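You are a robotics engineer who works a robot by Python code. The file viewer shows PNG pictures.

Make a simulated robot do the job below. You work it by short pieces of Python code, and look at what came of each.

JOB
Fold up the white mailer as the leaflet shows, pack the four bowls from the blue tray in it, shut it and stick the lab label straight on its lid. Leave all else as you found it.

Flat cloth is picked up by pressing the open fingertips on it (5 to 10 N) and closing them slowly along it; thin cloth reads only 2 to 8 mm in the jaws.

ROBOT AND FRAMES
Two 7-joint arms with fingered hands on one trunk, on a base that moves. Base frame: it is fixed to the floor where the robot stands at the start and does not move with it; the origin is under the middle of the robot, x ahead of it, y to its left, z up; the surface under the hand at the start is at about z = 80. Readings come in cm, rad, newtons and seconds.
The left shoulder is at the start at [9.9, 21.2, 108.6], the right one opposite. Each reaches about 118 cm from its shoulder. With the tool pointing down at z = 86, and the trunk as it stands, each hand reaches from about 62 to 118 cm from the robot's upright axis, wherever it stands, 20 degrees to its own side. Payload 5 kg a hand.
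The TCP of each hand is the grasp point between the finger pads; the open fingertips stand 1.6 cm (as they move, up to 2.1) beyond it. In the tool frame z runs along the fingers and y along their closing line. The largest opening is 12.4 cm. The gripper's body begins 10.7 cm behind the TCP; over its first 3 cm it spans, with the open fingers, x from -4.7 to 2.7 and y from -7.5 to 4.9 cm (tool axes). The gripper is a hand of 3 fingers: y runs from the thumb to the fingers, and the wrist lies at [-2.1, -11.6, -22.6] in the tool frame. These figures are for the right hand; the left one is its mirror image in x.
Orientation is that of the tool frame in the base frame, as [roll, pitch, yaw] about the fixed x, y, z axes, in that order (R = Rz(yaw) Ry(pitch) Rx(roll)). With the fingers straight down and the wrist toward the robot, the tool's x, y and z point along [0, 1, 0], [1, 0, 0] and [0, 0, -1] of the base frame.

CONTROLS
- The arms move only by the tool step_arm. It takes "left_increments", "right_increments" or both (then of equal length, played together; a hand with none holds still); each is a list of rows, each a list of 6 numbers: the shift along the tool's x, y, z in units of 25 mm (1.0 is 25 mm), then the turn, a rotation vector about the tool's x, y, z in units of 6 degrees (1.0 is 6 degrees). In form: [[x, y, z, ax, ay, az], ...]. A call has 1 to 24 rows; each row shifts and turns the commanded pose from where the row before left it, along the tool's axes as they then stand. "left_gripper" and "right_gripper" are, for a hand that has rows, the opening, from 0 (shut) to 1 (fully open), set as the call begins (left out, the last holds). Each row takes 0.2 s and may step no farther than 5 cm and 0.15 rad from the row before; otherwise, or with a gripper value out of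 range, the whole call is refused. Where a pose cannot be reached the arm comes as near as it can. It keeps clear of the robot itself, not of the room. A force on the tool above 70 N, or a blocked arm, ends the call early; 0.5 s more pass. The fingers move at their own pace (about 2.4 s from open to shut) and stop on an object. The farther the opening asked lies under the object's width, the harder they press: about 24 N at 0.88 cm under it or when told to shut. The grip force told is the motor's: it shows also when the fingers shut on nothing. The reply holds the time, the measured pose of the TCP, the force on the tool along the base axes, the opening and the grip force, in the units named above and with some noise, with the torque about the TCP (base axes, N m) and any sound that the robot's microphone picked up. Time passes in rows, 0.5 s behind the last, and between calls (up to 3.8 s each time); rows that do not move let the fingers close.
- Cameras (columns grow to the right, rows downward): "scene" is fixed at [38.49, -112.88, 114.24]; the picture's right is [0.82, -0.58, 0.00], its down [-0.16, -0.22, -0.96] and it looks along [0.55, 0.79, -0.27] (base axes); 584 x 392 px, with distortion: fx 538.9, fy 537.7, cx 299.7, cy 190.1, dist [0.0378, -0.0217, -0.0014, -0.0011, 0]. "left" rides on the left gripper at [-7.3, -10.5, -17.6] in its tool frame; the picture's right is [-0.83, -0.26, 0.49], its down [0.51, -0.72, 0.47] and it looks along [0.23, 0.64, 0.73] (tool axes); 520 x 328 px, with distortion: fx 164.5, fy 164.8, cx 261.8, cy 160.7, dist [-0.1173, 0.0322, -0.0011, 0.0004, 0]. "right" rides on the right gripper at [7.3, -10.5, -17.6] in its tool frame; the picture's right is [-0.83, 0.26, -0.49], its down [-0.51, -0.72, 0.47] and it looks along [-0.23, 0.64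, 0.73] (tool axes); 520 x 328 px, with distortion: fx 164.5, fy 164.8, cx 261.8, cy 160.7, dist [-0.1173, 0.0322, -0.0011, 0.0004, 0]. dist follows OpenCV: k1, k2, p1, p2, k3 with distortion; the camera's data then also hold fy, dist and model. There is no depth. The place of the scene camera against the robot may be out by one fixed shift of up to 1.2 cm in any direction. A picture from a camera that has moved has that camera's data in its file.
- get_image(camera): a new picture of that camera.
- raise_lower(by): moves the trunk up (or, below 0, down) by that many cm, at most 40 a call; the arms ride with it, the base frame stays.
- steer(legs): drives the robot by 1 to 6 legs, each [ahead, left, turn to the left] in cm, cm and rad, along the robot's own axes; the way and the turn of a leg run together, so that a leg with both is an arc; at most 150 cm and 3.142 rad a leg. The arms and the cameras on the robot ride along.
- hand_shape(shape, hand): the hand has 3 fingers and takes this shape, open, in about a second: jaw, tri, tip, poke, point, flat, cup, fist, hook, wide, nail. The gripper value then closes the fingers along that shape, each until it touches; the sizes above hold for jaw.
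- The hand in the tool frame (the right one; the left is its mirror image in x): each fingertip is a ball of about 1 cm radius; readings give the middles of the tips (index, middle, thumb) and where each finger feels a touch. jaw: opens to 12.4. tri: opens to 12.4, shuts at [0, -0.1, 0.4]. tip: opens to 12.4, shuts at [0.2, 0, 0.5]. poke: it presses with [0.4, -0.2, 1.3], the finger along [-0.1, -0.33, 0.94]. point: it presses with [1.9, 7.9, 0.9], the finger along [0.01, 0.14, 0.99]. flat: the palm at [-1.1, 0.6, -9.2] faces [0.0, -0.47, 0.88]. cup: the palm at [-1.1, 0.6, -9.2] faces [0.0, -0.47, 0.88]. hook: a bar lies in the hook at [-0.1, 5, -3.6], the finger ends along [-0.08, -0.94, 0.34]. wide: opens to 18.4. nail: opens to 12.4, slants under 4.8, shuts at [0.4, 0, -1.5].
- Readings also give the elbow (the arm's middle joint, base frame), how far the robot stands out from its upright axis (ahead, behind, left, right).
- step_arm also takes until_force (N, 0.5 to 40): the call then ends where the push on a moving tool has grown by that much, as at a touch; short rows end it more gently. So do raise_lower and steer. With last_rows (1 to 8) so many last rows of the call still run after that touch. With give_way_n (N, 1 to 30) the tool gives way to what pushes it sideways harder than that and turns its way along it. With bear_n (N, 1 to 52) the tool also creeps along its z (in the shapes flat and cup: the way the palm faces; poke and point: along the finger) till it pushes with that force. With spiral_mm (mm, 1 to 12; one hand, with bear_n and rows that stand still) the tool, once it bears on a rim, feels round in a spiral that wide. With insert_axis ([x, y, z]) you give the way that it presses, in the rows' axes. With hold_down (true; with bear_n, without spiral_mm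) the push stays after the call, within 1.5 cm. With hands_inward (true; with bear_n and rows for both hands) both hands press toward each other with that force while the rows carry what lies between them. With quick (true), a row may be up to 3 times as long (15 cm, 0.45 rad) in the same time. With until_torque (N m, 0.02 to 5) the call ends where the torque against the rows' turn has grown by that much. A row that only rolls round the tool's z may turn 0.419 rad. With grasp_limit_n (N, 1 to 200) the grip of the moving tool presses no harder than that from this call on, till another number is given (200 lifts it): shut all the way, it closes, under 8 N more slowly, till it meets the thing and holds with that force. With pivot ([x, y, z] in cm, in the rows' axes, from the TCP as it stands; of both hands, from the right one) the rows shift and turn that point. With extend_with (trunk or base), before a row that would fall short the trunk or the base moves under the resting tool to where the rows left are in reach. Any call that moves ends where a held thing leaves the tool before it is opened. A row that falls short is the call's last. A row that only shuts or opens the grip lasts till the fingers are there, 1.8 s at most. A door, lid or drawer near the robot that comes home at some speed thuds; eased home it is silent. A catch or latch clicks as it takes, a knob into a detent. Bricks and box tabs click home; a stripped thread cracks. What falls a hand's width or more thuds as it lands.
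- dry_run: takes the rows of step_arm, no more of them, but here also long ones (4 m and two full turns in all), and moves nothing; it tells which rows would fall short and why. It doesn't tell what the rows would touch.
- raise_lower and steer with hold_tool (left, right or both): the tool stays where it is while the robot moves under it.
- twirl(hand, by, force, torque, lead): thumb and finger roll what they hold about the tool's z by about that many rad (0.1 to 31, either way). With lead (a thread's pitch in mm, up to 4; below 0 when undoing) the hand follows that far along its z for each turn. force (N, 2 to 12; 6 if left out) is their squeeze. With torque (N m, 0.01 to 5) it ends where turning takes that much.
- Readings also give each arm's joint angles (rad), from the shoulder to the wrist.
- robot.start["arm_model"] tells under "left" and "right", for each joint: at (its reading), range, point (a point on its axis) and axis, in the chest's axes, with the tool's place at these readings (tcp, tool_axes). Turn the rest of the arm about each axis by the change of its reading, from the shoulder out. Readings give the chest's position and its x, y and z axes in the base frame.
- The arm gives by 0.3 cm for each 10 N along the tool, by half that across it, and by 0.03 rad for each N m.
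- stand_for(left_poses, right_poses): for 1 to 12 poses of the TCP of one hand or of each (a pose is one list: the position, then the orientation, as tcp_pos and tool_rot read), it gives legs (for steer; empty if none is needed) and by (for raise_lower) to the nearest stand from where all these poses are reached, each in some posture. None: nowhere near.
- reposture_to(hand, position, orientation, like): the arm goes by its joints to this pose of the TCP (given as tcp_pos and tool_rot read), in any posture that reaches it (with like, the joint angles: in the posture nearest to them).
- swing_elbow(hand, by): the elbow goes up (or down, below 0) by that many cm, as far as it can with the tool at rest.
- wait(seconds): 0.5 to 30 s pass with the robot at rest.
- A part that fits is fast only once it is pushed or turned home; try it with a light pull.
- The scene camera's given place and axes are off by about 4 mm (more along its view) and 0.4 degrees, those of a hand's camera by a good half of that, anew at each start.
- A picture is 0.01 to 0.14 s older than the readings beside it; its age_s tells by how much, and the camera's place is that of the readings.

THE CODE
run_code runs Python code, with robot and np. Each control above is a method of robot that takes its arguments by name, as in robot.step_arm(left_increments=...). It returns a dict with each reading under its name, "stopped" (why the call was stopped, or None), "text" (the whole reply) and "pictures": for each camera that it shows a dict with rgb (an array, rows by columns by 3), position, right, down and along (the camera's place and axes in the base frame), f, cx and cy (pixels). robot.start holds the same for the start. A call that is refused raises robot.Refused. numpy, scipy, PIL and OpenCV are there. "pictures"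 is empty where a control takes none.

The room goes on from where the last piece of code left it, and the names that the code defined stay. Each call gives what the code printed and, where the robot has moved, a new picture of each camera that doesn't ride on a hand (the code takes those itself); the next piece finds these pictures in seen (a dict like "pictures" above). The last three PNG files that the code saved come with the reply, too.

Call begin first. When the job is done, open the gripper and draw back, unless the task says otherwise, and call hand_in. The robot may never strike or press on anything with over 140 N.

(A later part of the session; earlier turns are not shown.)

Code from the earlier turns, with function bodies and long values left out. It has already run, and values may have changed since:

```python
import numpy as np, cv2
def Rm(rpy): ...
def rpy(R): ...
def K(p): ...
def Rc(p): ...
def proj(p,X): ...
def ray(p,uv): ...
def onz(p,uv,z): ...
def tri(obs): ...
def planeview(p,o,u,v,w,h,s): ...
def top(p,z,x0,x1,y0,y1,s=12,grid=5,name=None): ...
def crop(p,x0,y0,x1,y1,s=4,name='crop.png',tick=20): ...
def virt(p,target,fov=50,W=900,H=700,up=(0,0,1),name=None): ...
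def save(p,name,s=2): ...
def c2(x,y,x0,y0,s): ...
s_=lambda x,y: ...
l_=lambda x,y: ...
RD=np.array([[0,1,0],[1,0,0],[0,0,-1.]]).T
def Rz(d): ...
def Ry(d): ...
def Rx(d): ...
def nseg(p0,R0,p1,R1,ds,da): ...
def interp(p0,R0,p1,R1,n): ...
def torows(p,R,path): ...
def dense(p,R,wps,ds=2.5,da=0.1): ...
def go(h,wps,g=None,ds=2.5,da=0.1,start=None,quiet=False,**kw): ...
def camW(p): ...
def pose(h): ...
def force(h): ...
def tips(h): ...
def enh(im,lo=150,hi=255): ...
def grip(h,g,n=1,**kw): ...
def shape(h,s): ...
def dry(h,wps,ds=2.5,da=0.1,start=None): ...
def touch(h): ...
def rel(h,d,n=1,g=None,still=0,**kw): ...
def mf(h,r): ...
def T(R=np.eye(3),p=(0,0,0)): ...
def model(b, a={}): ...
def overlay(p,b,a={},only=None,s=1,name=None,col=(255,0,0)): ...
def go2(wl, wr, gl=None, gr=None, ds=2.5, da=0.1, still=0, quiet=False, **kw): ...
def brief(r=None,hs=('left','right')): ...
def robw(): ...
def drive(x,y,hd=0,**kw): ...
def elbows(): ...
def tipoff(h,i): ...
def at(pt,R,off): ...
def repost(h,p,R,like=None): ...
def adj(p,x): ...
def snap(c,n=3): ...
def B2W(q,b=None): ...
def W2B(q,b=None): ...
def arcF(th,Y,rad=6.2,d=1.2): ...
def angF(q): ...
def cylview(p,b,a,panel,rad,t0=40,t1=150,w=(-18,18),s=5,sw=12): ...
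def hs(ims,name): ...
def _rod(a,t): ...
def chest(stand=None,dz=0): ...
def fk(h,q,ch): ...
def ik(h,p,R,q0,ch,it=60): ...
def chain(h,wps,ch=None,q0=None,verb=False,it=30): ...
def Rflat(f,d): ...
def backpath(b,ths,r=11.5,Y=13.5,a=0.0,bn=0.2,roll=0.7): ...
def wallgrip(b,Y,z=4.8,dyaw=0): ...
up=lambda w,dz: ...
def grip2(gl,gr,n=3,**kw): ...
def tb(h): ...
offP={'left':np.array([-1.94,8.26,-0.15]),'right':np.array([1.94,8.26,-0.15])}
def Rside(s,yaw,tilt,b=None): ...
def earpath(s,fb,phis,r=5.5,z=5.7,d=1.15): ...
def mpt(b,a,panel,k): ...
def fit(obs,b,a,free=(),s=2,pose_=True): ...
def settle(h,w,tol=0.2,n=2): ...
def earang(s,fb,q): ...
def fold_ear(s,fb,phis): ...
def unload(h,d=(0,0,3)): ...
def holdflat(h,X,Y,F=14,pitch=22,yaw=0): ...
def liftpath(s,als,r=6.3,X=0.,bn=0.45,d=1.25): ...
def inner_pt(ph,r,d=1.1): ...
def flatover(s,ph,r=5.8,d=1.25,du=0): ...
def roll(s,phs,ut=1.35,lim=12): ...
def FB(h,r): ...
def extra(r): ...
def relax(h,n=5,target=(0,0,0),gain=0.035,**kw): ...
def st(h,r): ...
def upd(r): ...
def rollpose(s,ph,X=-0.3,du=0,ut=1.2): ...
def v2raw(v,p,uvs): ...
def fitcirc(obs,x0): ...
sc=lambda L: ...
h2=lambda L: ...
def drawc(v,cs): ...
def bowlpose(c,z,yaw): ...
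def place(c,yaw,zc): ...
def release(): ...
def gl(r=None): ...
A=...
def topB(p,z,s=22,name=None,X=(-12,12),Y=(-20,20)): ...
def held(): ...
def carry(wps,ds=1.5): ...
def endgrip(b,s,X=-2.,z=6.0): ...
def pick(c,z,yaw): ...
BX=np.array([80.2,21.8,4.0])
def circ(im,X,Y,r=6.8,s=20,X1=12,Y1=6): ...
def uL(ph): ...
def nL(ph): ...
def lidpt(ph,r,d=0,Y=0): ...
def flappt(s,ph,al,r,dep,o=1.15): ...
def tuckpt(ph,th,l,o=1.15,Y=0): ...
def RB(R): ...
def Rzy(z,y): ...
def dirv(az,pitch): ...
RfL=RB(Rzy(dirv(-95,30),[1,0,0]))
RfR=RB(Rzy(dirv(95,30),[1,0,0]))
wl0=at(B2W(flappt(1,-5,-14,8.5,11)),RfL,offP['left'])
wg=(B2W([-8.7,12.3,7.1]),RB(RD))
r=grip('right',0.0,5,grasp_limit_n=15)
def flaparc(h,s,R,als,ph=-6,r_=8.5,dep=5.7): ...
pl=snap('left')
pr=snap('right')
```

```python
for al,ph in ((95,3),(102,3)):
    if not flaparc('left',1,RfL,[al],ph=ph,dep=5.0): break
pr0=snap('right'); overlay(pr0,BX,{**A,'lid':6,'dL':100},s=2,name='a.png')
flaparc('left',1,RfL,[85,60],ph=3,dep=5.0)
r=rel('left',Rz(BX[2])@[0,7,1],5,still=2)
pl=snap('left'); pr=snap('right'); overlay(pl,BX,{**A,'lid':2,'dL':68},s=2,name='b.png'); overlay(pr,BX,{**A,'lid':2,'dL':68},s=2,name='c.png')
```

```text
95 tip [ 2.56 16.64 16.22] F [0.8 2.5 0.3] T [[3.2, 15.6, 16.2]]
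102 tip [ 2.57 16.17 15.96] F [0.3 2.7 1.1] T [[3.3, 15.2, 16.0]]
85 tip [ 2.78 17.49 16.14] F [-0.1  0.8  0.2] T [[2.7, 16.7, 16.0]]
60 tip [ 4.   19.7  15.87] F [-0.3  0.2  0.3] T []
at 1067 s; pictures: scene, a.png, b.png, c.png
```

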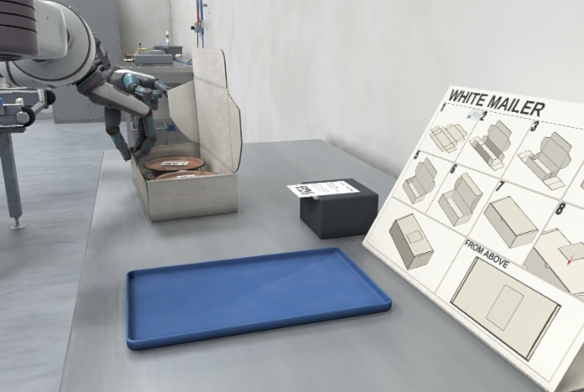

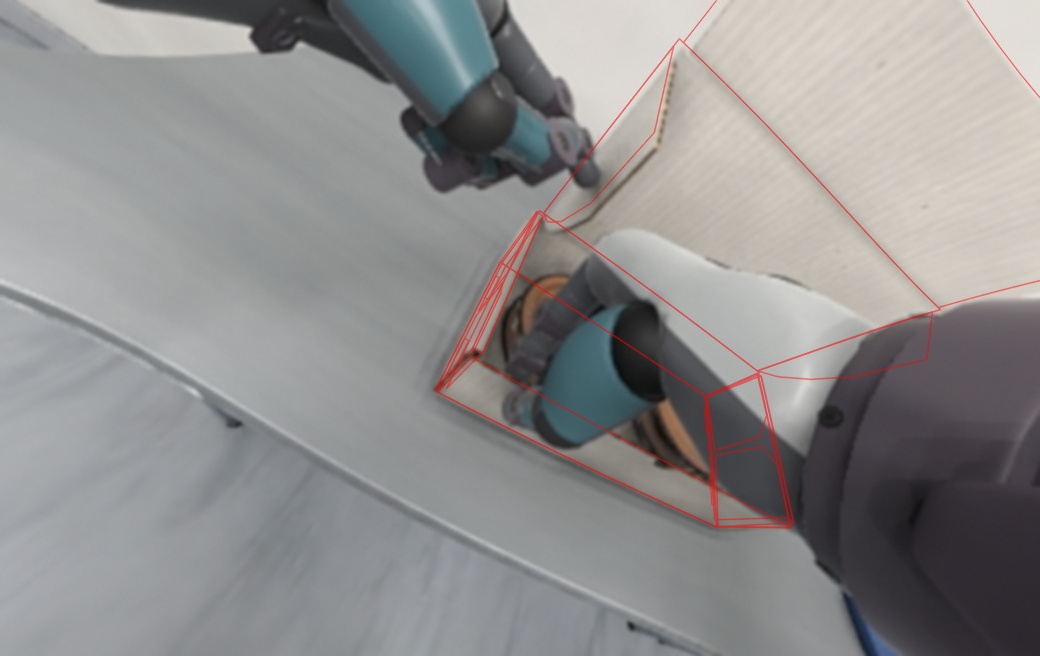

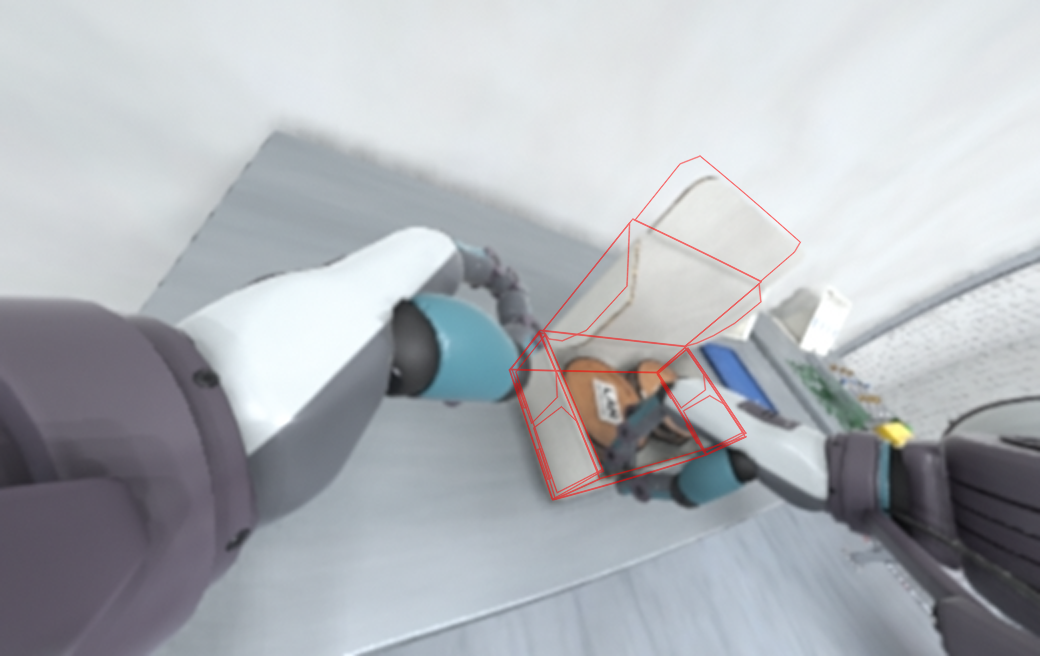

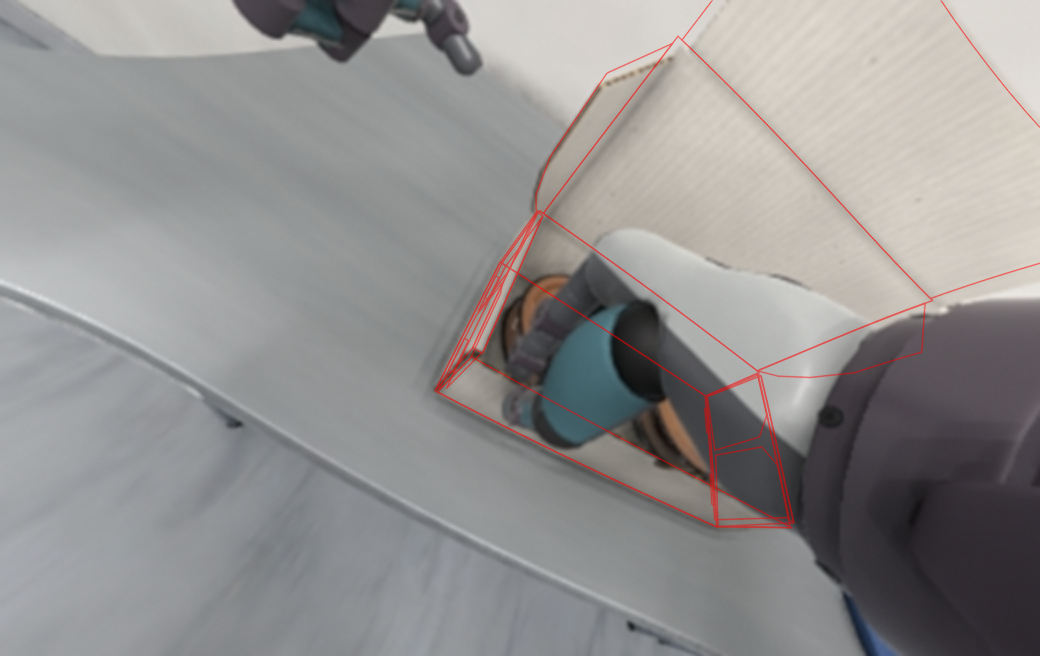

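```python
A.update(lid=5.5,dL=68)
r=grip('right',0.2,4); r=rel('right',[0,0,8],6,until_force=4); brief(r,('right',))
r=go('right',[(np.array([66,12,98.]),Rz(10)@RD),(np.array([72,-12,99.]),Rz(35)@RD)])
r=shape('right','point')
wr0=at(B2W(flappt(-1,2,-22,8.5,11)),RfR,offP['right'])
r=go('right',[wr0])
wg=(B2W([-8.7,-12.3,7.1]),RB(RD))
r=go('left',[(np.array([68,50,99.]),Rz(-35)@RD)])
r=shape('left','jaw')
r=go('left',[(np.array([68,28,98.]),RD),up(wg,9)],g=0.2); settle('left',up(wg,4),0.15)
print([W2B(t) for t in tips('right')],[W2B(t) for t in tips('left')])
pl=snap('left'); pr=snap('right'); overlay(pl,BX,A,s=2,name='b.png'); overlay(pr,BX,A,s=2,name='c.png')
```

```text
t=1072.4 R p=[70.82 33.5  95.27] F=[ 0.3 -0.1 -0.9] op=2.55 g=0.0  |   
t=1076.8 R p=[ 71.71 -12.    99.04] F=[0.  0.3 0.2] op=2.55 g=0.0  |   
t=1081.3 R p=[87.42 -5.16 95.17] F=[0.1 0.8 0.8] op=0.01 g=0.1  |   
t=1084.3 L p=[67.94 50.13 99.1 ] F=[ 0.   0.9 -0.3] op=11.93 g=0.0  |   
t=1089.5 L p=[72.48  8.84 96.29] F=[ 0.  -1.1  0.6] op=2.51 g=0.1  |   
[array([ 13.11, -25.83,  16.52]), array([  4.97, -34.02,  17.42]), array([  9.22, -28.59,  18.5 ])] [array([ -6.43, -13.19,  10.63]), array([ -6.4 , -10.66,  10.63]), array([-10.91, -12.29,  10.76])]
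at 1091 s; pictures: scene, b.png, c.png
```

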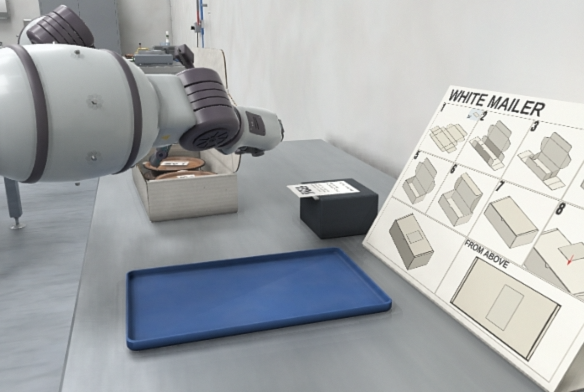

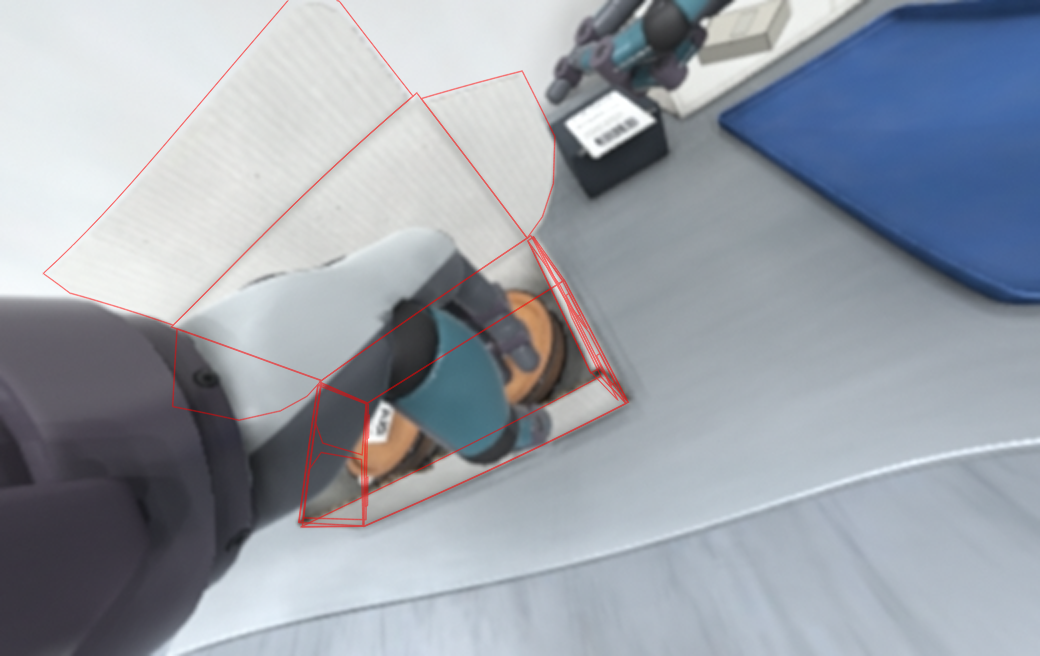

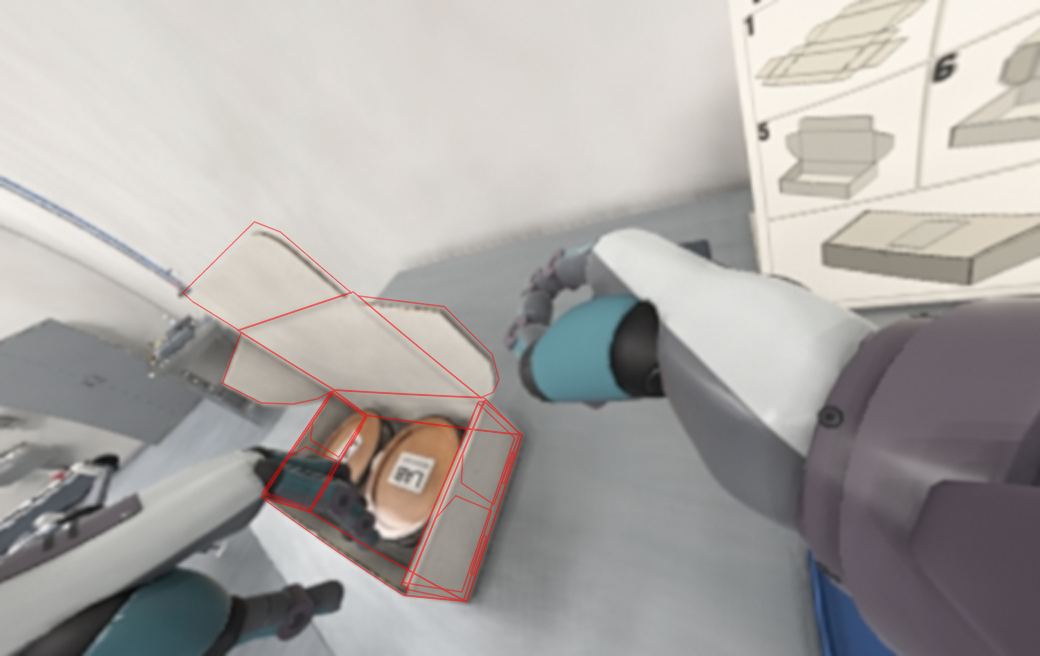

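```python
r=go('left',[wg],ds=0.7,until_force=3)
assert not r['stopped']
r=grip('left',0.0,5,grasp_limit_n=15); brief(r,('left',)); print(tb('left'))
for al,ph,dep in ((-15,2,5.7),(0,4,5.7),(12,9,5.6),(25,13,5.4),(40,14,5.1),(55,13,5.0),(70,11,5.0),(85,9,5.0)):
    if not flaparc('right',-1,RfR,[al],ph=ph,dep=dep): break
pl=snap('left'); pr=snap('right'); overlay(pl,BX,{**A,'lid':14,'dR':85},s=2,name='b.png'); overlay(pr,BX,{**A,'lid':14,'dR':85},s=2,name='c.png')
```

```text
t=1092.7 L p=[72.47  8.93 87.11] F=[ 0.2 -0.4 -0.1] op=2.51 g=0.1  |   
t=1094.7 L p=[72.51  8.89 87.11] F=[ 1.  -0.1  0.1] op=0.0 g=14.9 T=[[72.69, 8.17, 86.49], [72.38, 10.45, 86.62], [72.14, 8.93, 86.81]] |   
[[-8.4, -13.1, 6.4], [-8.6, -10.8, 6.5], [-8.9, -12.3, 6.7]]
-15 tip [ 10.57 -21.29  16.25] F [-0.1 -0.1  0.1] T []
0 tip [  8.78 -21.86  16.37] F [ 0.1 -0.1  0.1] T []
12 tip [  7.01 -21.95  16.02] F [1.6 0.2 0.4] T [[6.2, -21.8, 15.9]]
25 tip [  5.15 -21.41  15.83] F [ 2.7 -1.3 -0.2] T [[4.4, -21.1, 15.7]]
40 tip [  3.69 -20.77  15.5 ] F [ 2.5 -0.6  1.2] T [[3.2, -20.2, 15.4]]
55 tip [  2.73 -20.01  15.36] F [ 2.3 -1.4  1. ] T [[2.4, -19.4, 15.2]]
70 tip [  2.53 -18.76  15.16] F [ 0.7 -2.3  1.4] T [[2.1, -18.2, 15.1]]
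85 tip [  1.92 -17.64  15.07] F [ 1.2 -2.6  0.2] T [[2.6, -16.6, 15.3]]
at 1106 s; pictures: scene, b.png, c.png
```

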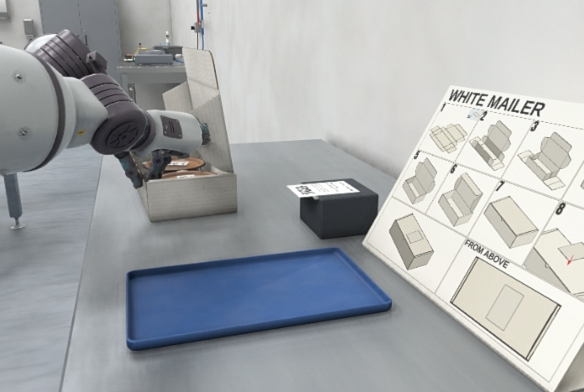

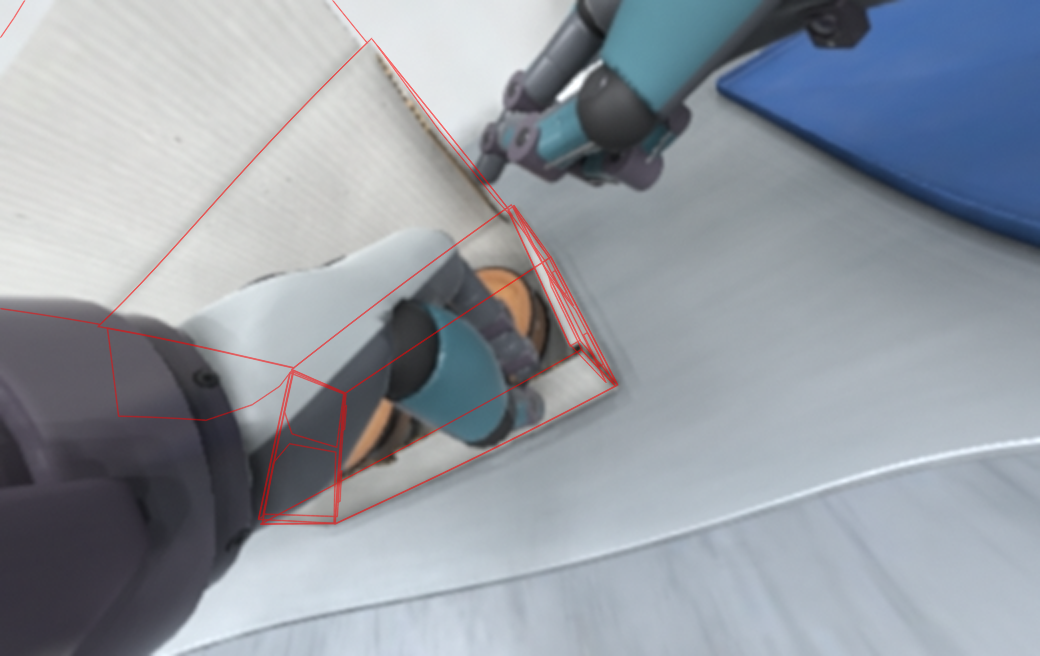

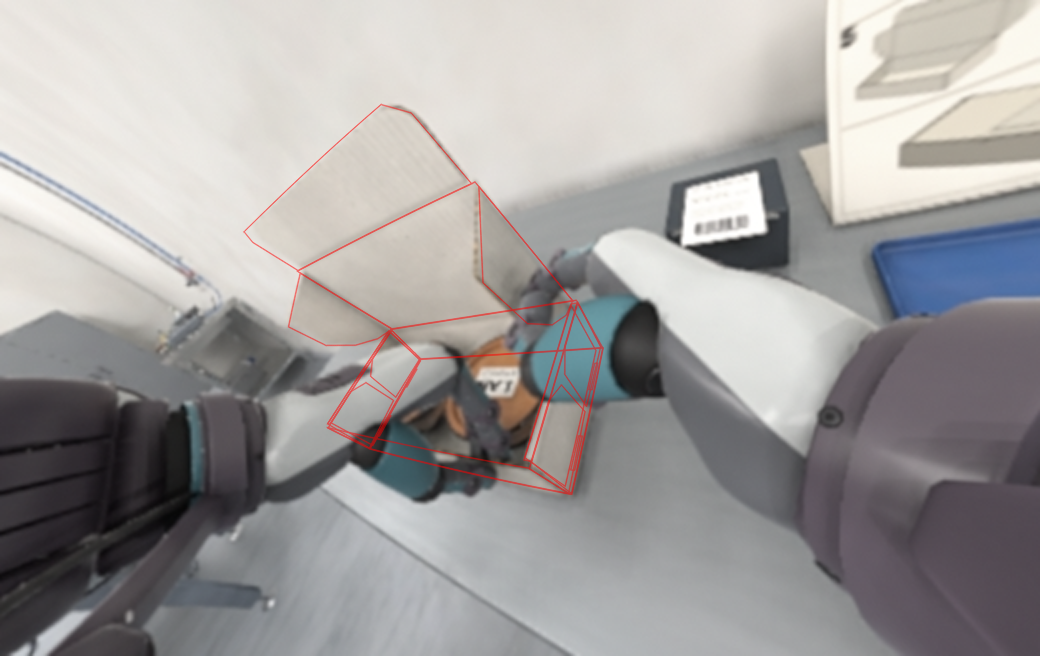

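```python
flaparc('right',-1,RfR,[93,100,85,60],ph=8,dep=5.0)
r=rel('right',Rz(BX[2])@[0,-7,1],5,still=2)
r=grip('left',0.2,4); r=rel('left',[0,0,3.5],4,until_force=4); r=rel('left',[-7,0,3],5,until_force=4); brief(r,('left',))
A.update(lid=10,dR=68)
pl=snap('left'); pr=snap('right'); overlay(pl,BX,A,s=2,name='b.png'); overlay(pr,BX,A,s=2,name='c.png')
ph=10
print('support')
for az,pt in ((-45,0),(-45,-10),(-35,0),(-55,0)):
    R=RB(Rzy(dirv(az,pt),dirv(az+90,0)))
    print(az,pt,chain('left',[at(B2W(lidpt(ph,13.3,1.15,0)),R,offP['left'])]))
print('push')
for yaw,pt in ((0,0),(45,0),(60,0),(90,0),(90,20),(75,15)):
    R=RB(Rz(yaw)@Ry(-pt)@RD)
    wps=[at(B2W(tuckpt(ph,th,6)),R,offP['right']) for th in (-15,10,40,70,100)]
    print(yaw,pt,R[:,2],chain('right',wps),chain('right',wps,chest((12,13.4,0),5)))
```

```text
93 tip [  2.06 -17.04  15.56] F [ 0.8 -2.2 -0.3] T [[2.9, -15.8, 15.7]]
100 tip [  1.86 -16.35  15.33] F [ 0.1 -1.7  0.4] T [[2.5, -15.1, 15.6]]
85 tip [  2.18 -17.68  15.57] F [-0.5 -1.2  0. ] T [[2.8, -16.5, 15.7]]
60 tip [  3.27 -19.24  15.58] F [0.4 0.1 0. ] T []
t=1119.2 L p=[65.33  8.98 93.51] F=[-0.1 -0.6  1. ] op=2.45 g=0.1  |   
support
-45 0 (np.float64(0.0), np.float64(0.45))
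-45 -10 (np.float64(0.0), np.float64(0.35))
-35 0 (np.float64(0.0), np.float64(0.38))
-55 0 (np.float64(0.0), np.float64(0.45))
push
0 0 [ 0.  0. -1.] (np.float64(0.0), np.float64(0.48)) (np.float64(0.0), np.float64(0.28))
45 0 [ 0.  0. -1.] (np.float64(0.0), np.float64(0.69)) (np.float64(0.0), np.float64(0.39))
60 0 [ 0.  0. -1.] (np.float64(0.0), np.float64(0.65)) (np.float64(0.0), np.float64(0.51))
90 0 [ 0.  0. -1.] (np.float64(0.0), np.float64(0.4)) (np.float64(0.0), np.float64(0.57))
90 20 [-0.02  0.34 -0.94] (np.float64(0.0), np.float64(0.48)) (np.float64(0.0), np.float64(0.66))
75 15 [ 0.05  0.25 -0.97] (np.float64(0.0), np.float64(0.68)) (np.float64(0.0), np.float64(0.6))
at 1119 s; pictures: scene, b.png, c.png
```

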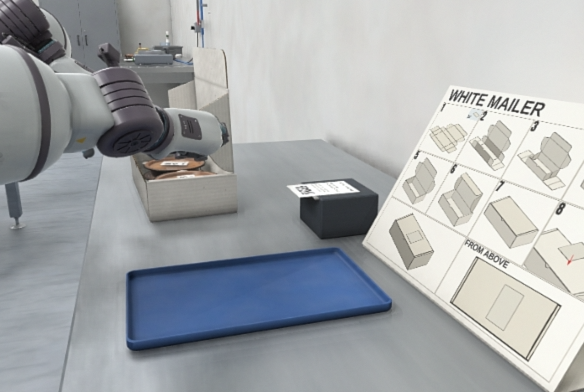

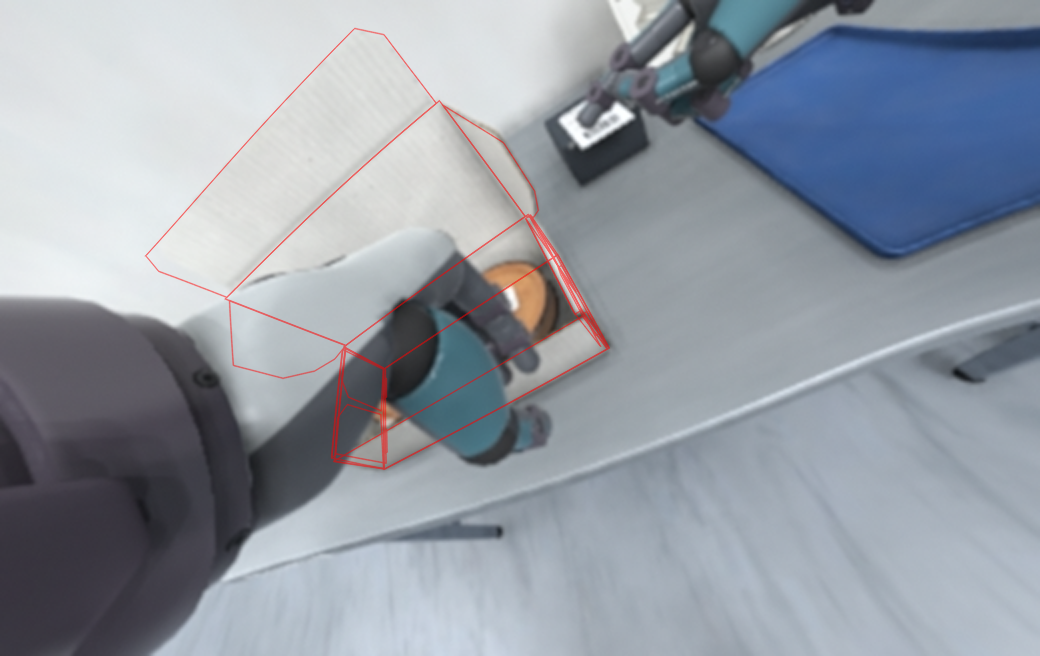

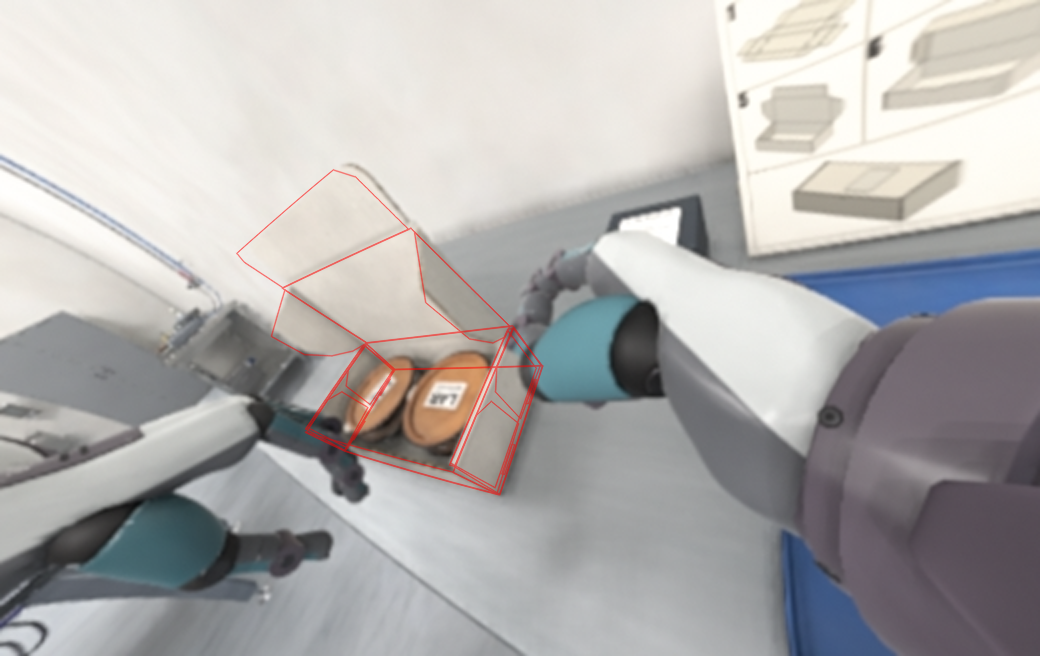

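```python
A.update(lid=7.5,dR=70,tuck=-2)
Rs=RB(Ry(-10)@Rzy(dirv(-45,0),dirv(45,0)))
ws=at(B2W(lidpt(11,13.6,1.15,0)),Rs,offP['left'])
ws0=at(B2W(lidpt(11,13.6,9,0)),Rs,offP['left'])
Rp=RB(Rz(60)@RD)
wp0=at(B2W(tuckpt(5,-2,6,2.5,-0.5)),Rp,offP['right'])
print(ws,ws0,wp0)
print(chain('left',[(np.array([60,16,99.]),RD),ws0,ws]), chain('right',[up(pose('right'),12),(np.array([84,0,116.]),Rp),up(wp0,6),wp0]))
r=go('right',[(pose('right')[0]+[-2,-4,12],pose('right')[1]),(np.array([82,-2,116.]),Rp)])
r=go('left',[(np.array([60,16,99.]),RD)]); r=shape('left','point')
r=go('left',[(ws0[0]+[-5,0,1],ws0[1]),ws0]); settle('left',ws0,0.15)
r=go('right',[up(wp0,6)]); settle('right',up(wp0,5),0.15)
print([W2B(t) for t in tips('right')],[W2B(t) for t in tips('left')],elbows())
pl=snap('left'); pr=snap('right'); overlay(pl,BX,A,s=2,name='b.png'); overlay(pr,BX,A,s=2,name='c.png')
```

```text
(array([80.32, 15.85, 98.17]), array([[ 0.17,  0.65,  0.74],
       [ 0.01,  0.75, -0.66],
       [-0.98,  0.12,  0.12]])) (array([72.63, 15.31, 96.68]), array([[ 0.17,  0.65,  0.74],
       [ 0.01,  0.75, -0.66],
       [-0.98,  0.12,  0.12]])) (array([ 87.83,  13.69, 110.21]), array([[-0.9 ,  0.44,  0.  ],
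       [ 0.44,  0.9 ,  0.  ],
       [ 0.  ,  0.  , -1.  ]]))
(np.float64(0.0), np.float64(0.24)) (np.float64(0.0), np.float64(0.52))
t=1123.8 R p=[ 82.05  -2.14 115.93] F=[ 0.1 -0.4  0. ] op=11.91 g=0.0  |   
t=1125.2 L p=[59.88 16.05 98.99] F=[-0.7 -0.7  0. ] op=2.41 g=0.1  |   
t=1131.7 L p=[72.77 15.17 96.86] F=[ 1.3  0.5 -0.1] op=0.0 g=0.1  |   
t=1134.5 R p=[ 87.84  13.8  116.08] F=[ 0.6 -0.   0.5] op=11.91 g=0.1  |   
elbows [21.88 52.68 74.28] [ 50.81 -23.68 125.92] J [0.86, 0.435, -0.688, 2.128, -0.817, -0.84, 2.663] [2.349, 0.408, -1.447, 1.119, 1.904, -1.239, -0.394]
[array([ 9.38, -1.04, 35.19]), array([  7.77, -10.21,  42.05]), array([ 6.91, -4.43, 38.24])] [array([-2.71, -0.58, 19.32]), array([-13.03,  -1.78,  14.17]), array([-7.87, -1.16, 18.85])] None
at 1135 s; pictures: scene, b.png, c.png
```

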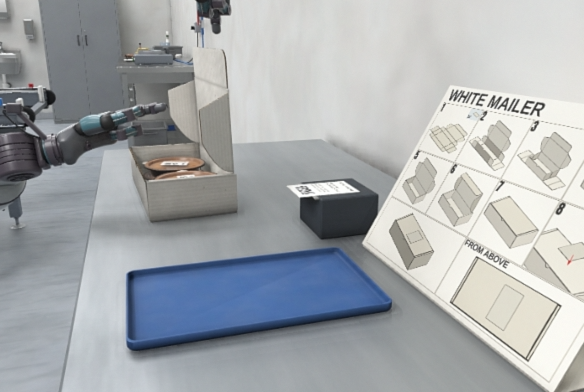

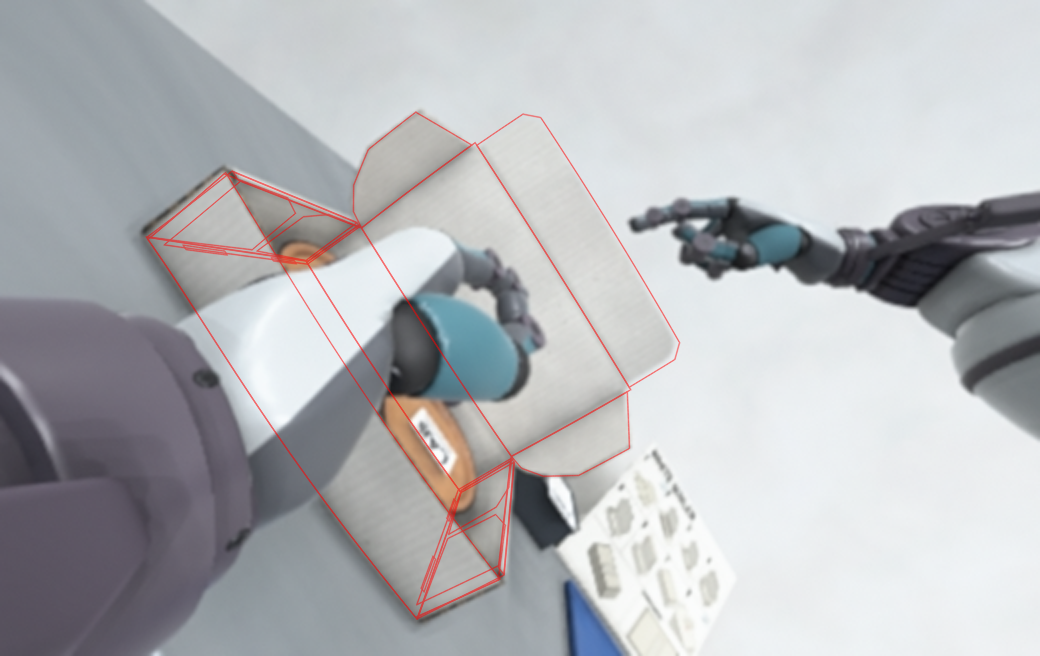

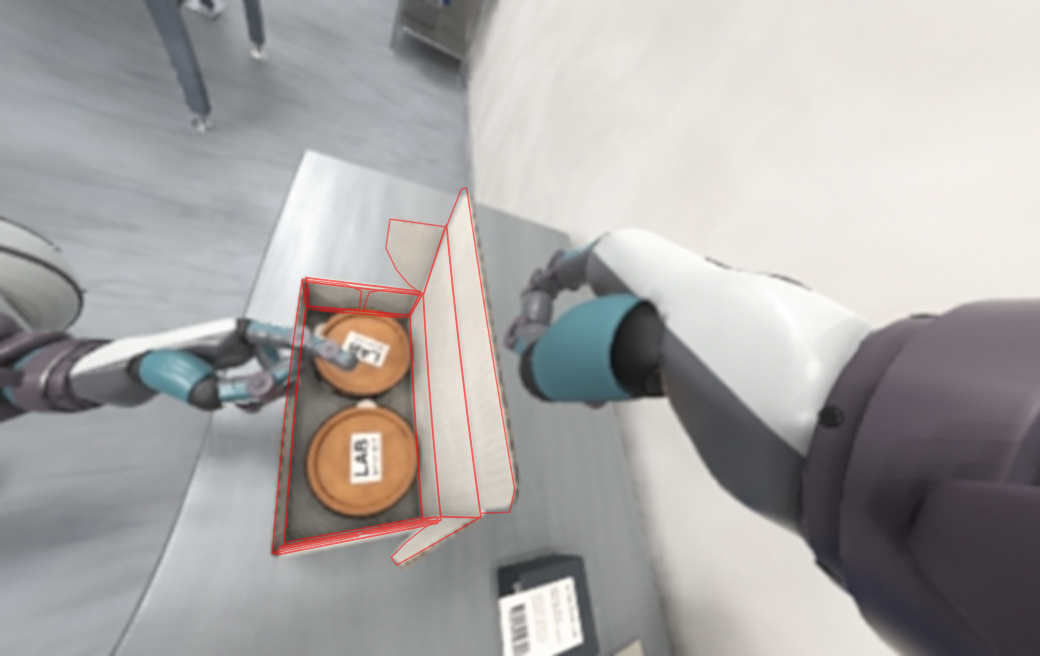

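```python
r=go('left',[ws],ds=1.0,until_force=4); assert not r['stopped']; settle('left',ws,0.15)
r=go('right',[wp0],ds=0.8,until_force=3); assert not r['stopped']
def tuckarc(ths,ph=11,l=5.9,Y=-0.3):
    for th in ths:
        w=at(B2W(tuckpt(ph,th,l,1.15,Y)),Rp,offP['right'])
        r=go('right',[w,w,w],ds=0.6,quiet=True)
        print(th,'tip',W2B(tips('right')[0]),'FR',FB('right',r),'FL',FB('left',r),'TR',tb('right'),'TL',tb('left'))
        if r['stopped'] or np.linalg.norm(FB('right',r))>15: print('STOP',r['stopped']); return False
    return True
tuckarc([-10,0,12,25,40])
pl=snap('left'); pr=snap('right'); a={**A,'lid':13.5,'tuck':40}; overlay(pl,BX,a,s=2,name='b.png'); overlay(pr,BX,a,s=2,name='c.png')
```

```text
t=1138.9 L p=[80.28 15.89 98.27] F=[-0.8 -0.1 -1.1] op=0.0 g=0.2  |   
t=1141.4 R p=[ 87.76  13.52 110.2 ] F=[ 0.1 -0.3  0.6] op=11.91 g=0.0  |   
-10 tip [ 6.42 -0.56 29.71] FR [ 0.2 -0.   0.6] FL [0.1 0.3 0.4] TR [] TL []
0 tip [ 5.31 -0.63 29.65] FR [ 1.3 -0.2  0.1] FL [-0.3  0.2  0. ] TR [[4.6, -0.6, 29.6]] TL [[5.9, -0.3, 20.6]]
12 tip [ 4.64 -0.85 29.7 ] FR [ 3.9  0.4 -1.1] FL [-4.2  0.4 -0.8] TR [[3.9, -0.7, 29.6]] TL [[5.7, -0.3, 20.6]]
25 tip [ 2.85 -0.78 29.26] FR [ 7.   0.6 -0.1] FL [-10.4   0.3  -2.1] TR [[2.3, -0.8, 29.0]] TL [[5.3, -0.3, 20.4]]
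40 tip [ 1.8  -0.7  28.68] FR [8.1 1.4 1.6] FL [-10.2  -1.9  -4.2] TR [[1.3, -0.8, 28.2]] TL [[5.3, -0.2, 21.1]]
at 1148 s; pictures: scene, b.png, c.png
```

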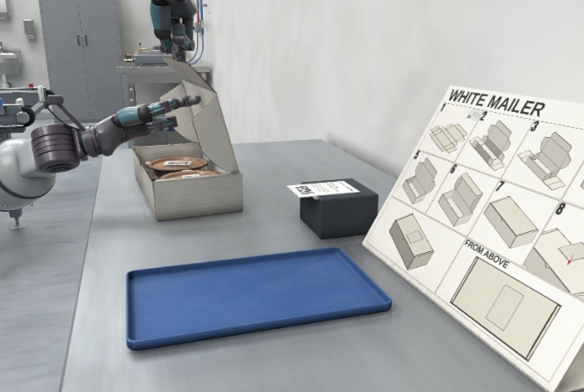

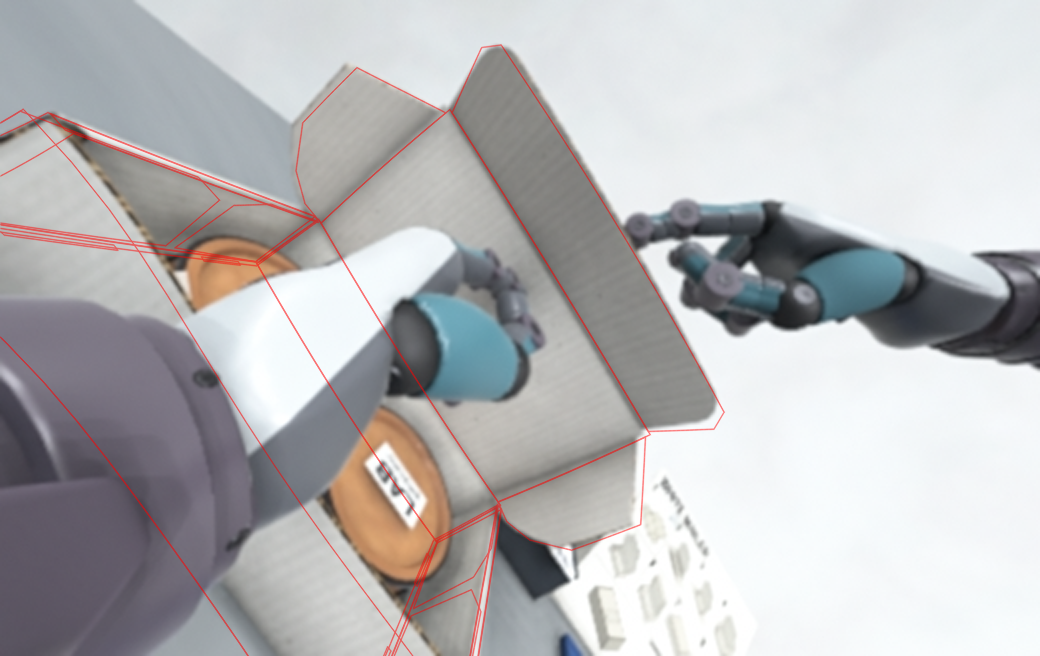

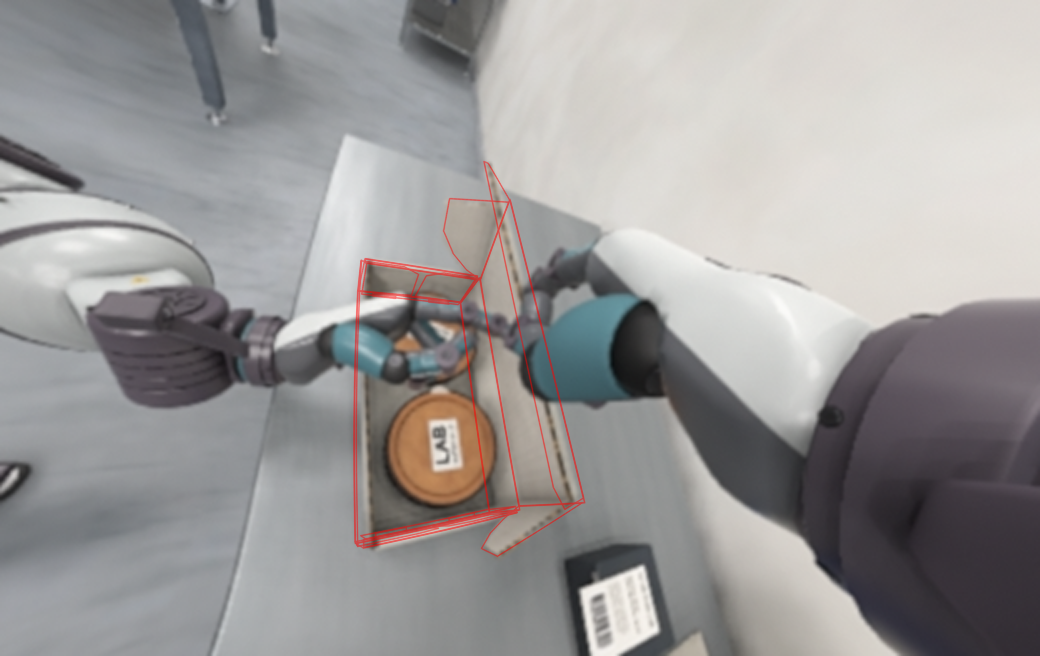

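```python
tuckarc([55,70,82,93])
pl=snap('left'); pr=snap('right'); a={**A,'lid':19,'tuck':84}; b=BX+[1,0,0]; overlay(pl,b,a,s=2,name='b.png'); overlay(snap('scene'),b,a,s=2,name='c.png')
```

```text
55 tip [ 0.22 -0.94 27.33] FR [ 5.6 -0.2  4.1] FL [-8.5 -0.7 -3.8] TR [[-0.1, -0.3, 26.5]] TL [[5.5, -0.1, 21.0]]
70 tip [-0.32 -0.9  25.92] FR [ 3.9 -0.7  5.4] FL [-6.4  0.  -3. ] TR [[-0.6, -0.5, 25.2]] TL [[5.6, 0.0, 20.8]]
82 tip [-0.55 -0.76 24.61] FR [ 2.6 -2.1  6. ] FL [-4.8  0.8 -3. ] TR [[-0.2, -0.5, 24.0]] TL [[5.8, 0.0, 20.8]]
93 tip [-0.67 -0.7  23.32] FR [ 1.2 -0.4  6.5] FL [-2.7  0.7 -1.5] TR [[0.1, 0.0, 22.7]] TL [[5.9, -0.0, 20.6]]
at 1154 s; pictures: scene, b.png, c.png
```

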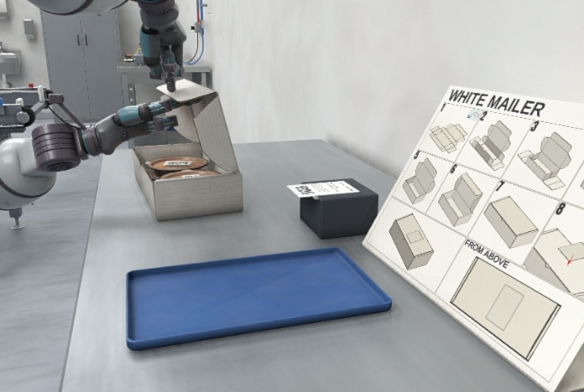

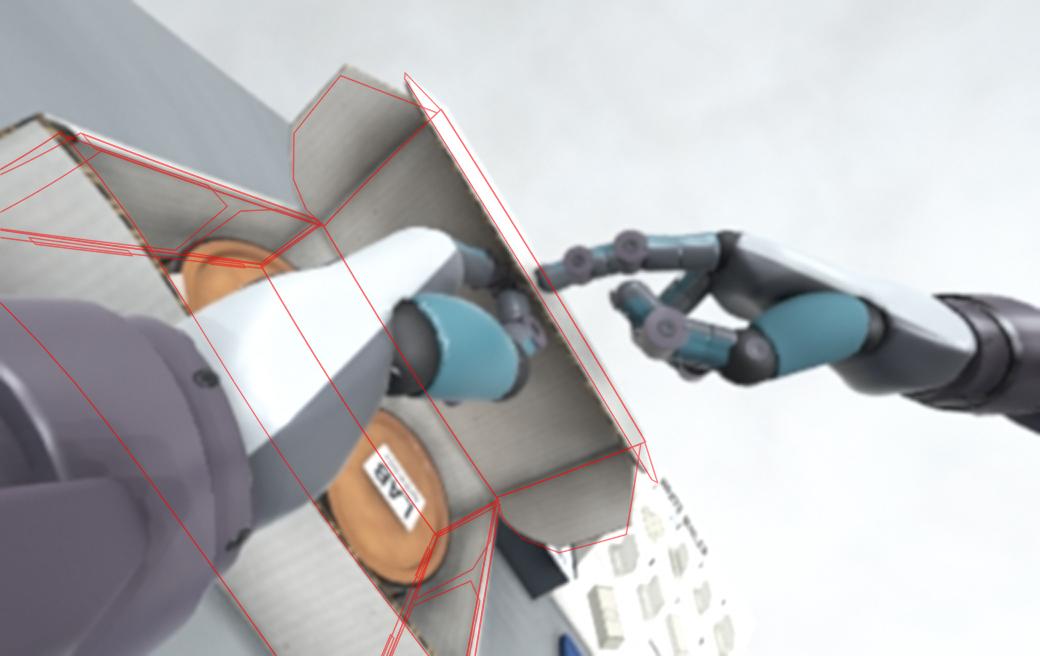

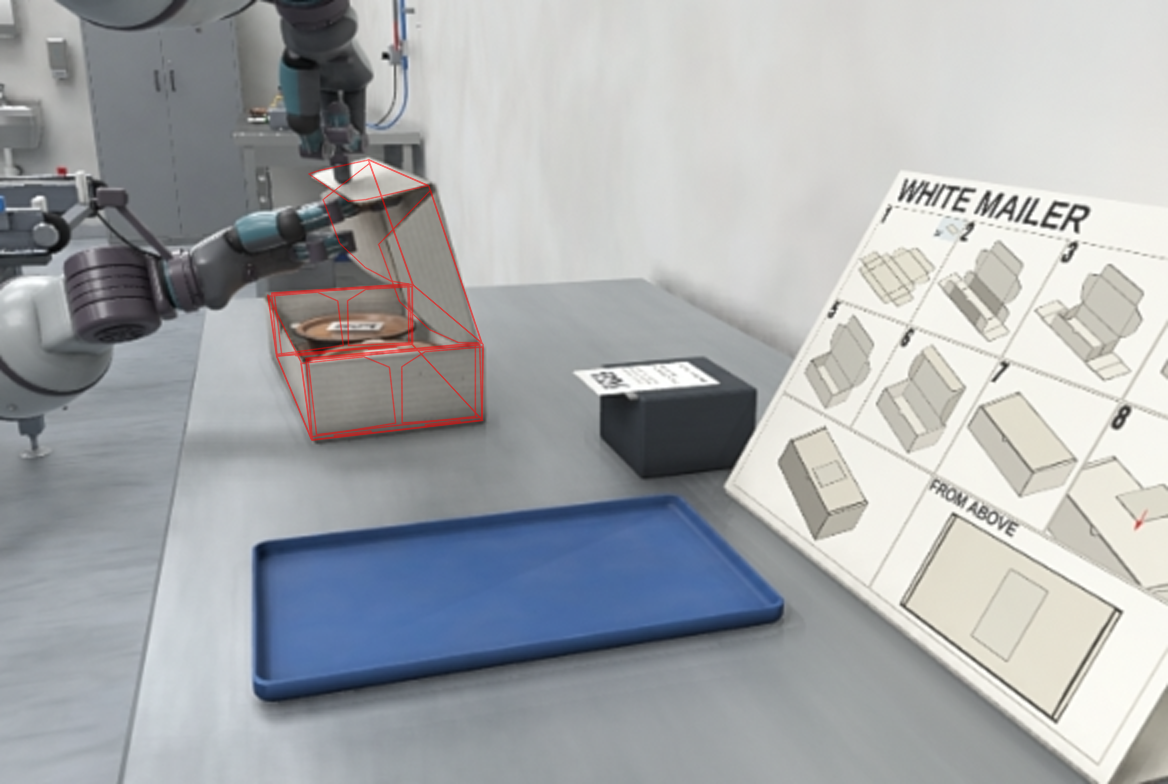

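```python
tuckarc([99,80,60])
r=rel('right',[0,0,7],5,still=2)
r=rel('left',Rz(BX[2])@(nL(10)*12),8,still=2,until_force=4); brief(r)
pl=snap('left'); pr=snap('right'); ps=snap('scene'); a={**A,'lid':13,'tuck':63}; b=BX+[0.8,0,1.5]
overlay(pl,b,a,s=2,name='b.png'); overlay(ps,b,a,s=2,name='c.png'); overlay(pr,b,a,s=2,name='a.png')
```

```text
99 tip [-0.64 -0.68 22.76] FR [0.  0.5 6.1] FL [-2.2  0.7 -1.7] TR [[0.2, -0.1, 22.2]] TL [[5.9, -0.2, 20.6], [-1.4, -1.7, 21.1]]
80 tip [-0.44 -0.82 24.32] FR [0.1 0.9 2.3] FL [-0.  -0.1 -0.1] TR [[0.2, -0.7, 23.6]] TL []
60 tip [ 0.11 -0.91 26.66] FR [0.3 0.1 0.4] FL [ 0.1 -0.2  0.4] TR [[0.1, -0.9, 25.9]] TL []
t=1164.7 L p=[68.57 15.2  95.9 ] F=[-0.3 -0.3 -0. ] op=0.0 g=0.0  | R p=[ 78.71  13.18 113.81] F=[ 0. -0.  0.] op=0.0 g=0.0  |
at 1165 s; pictures: scene, b.png, c.png, a.png
```

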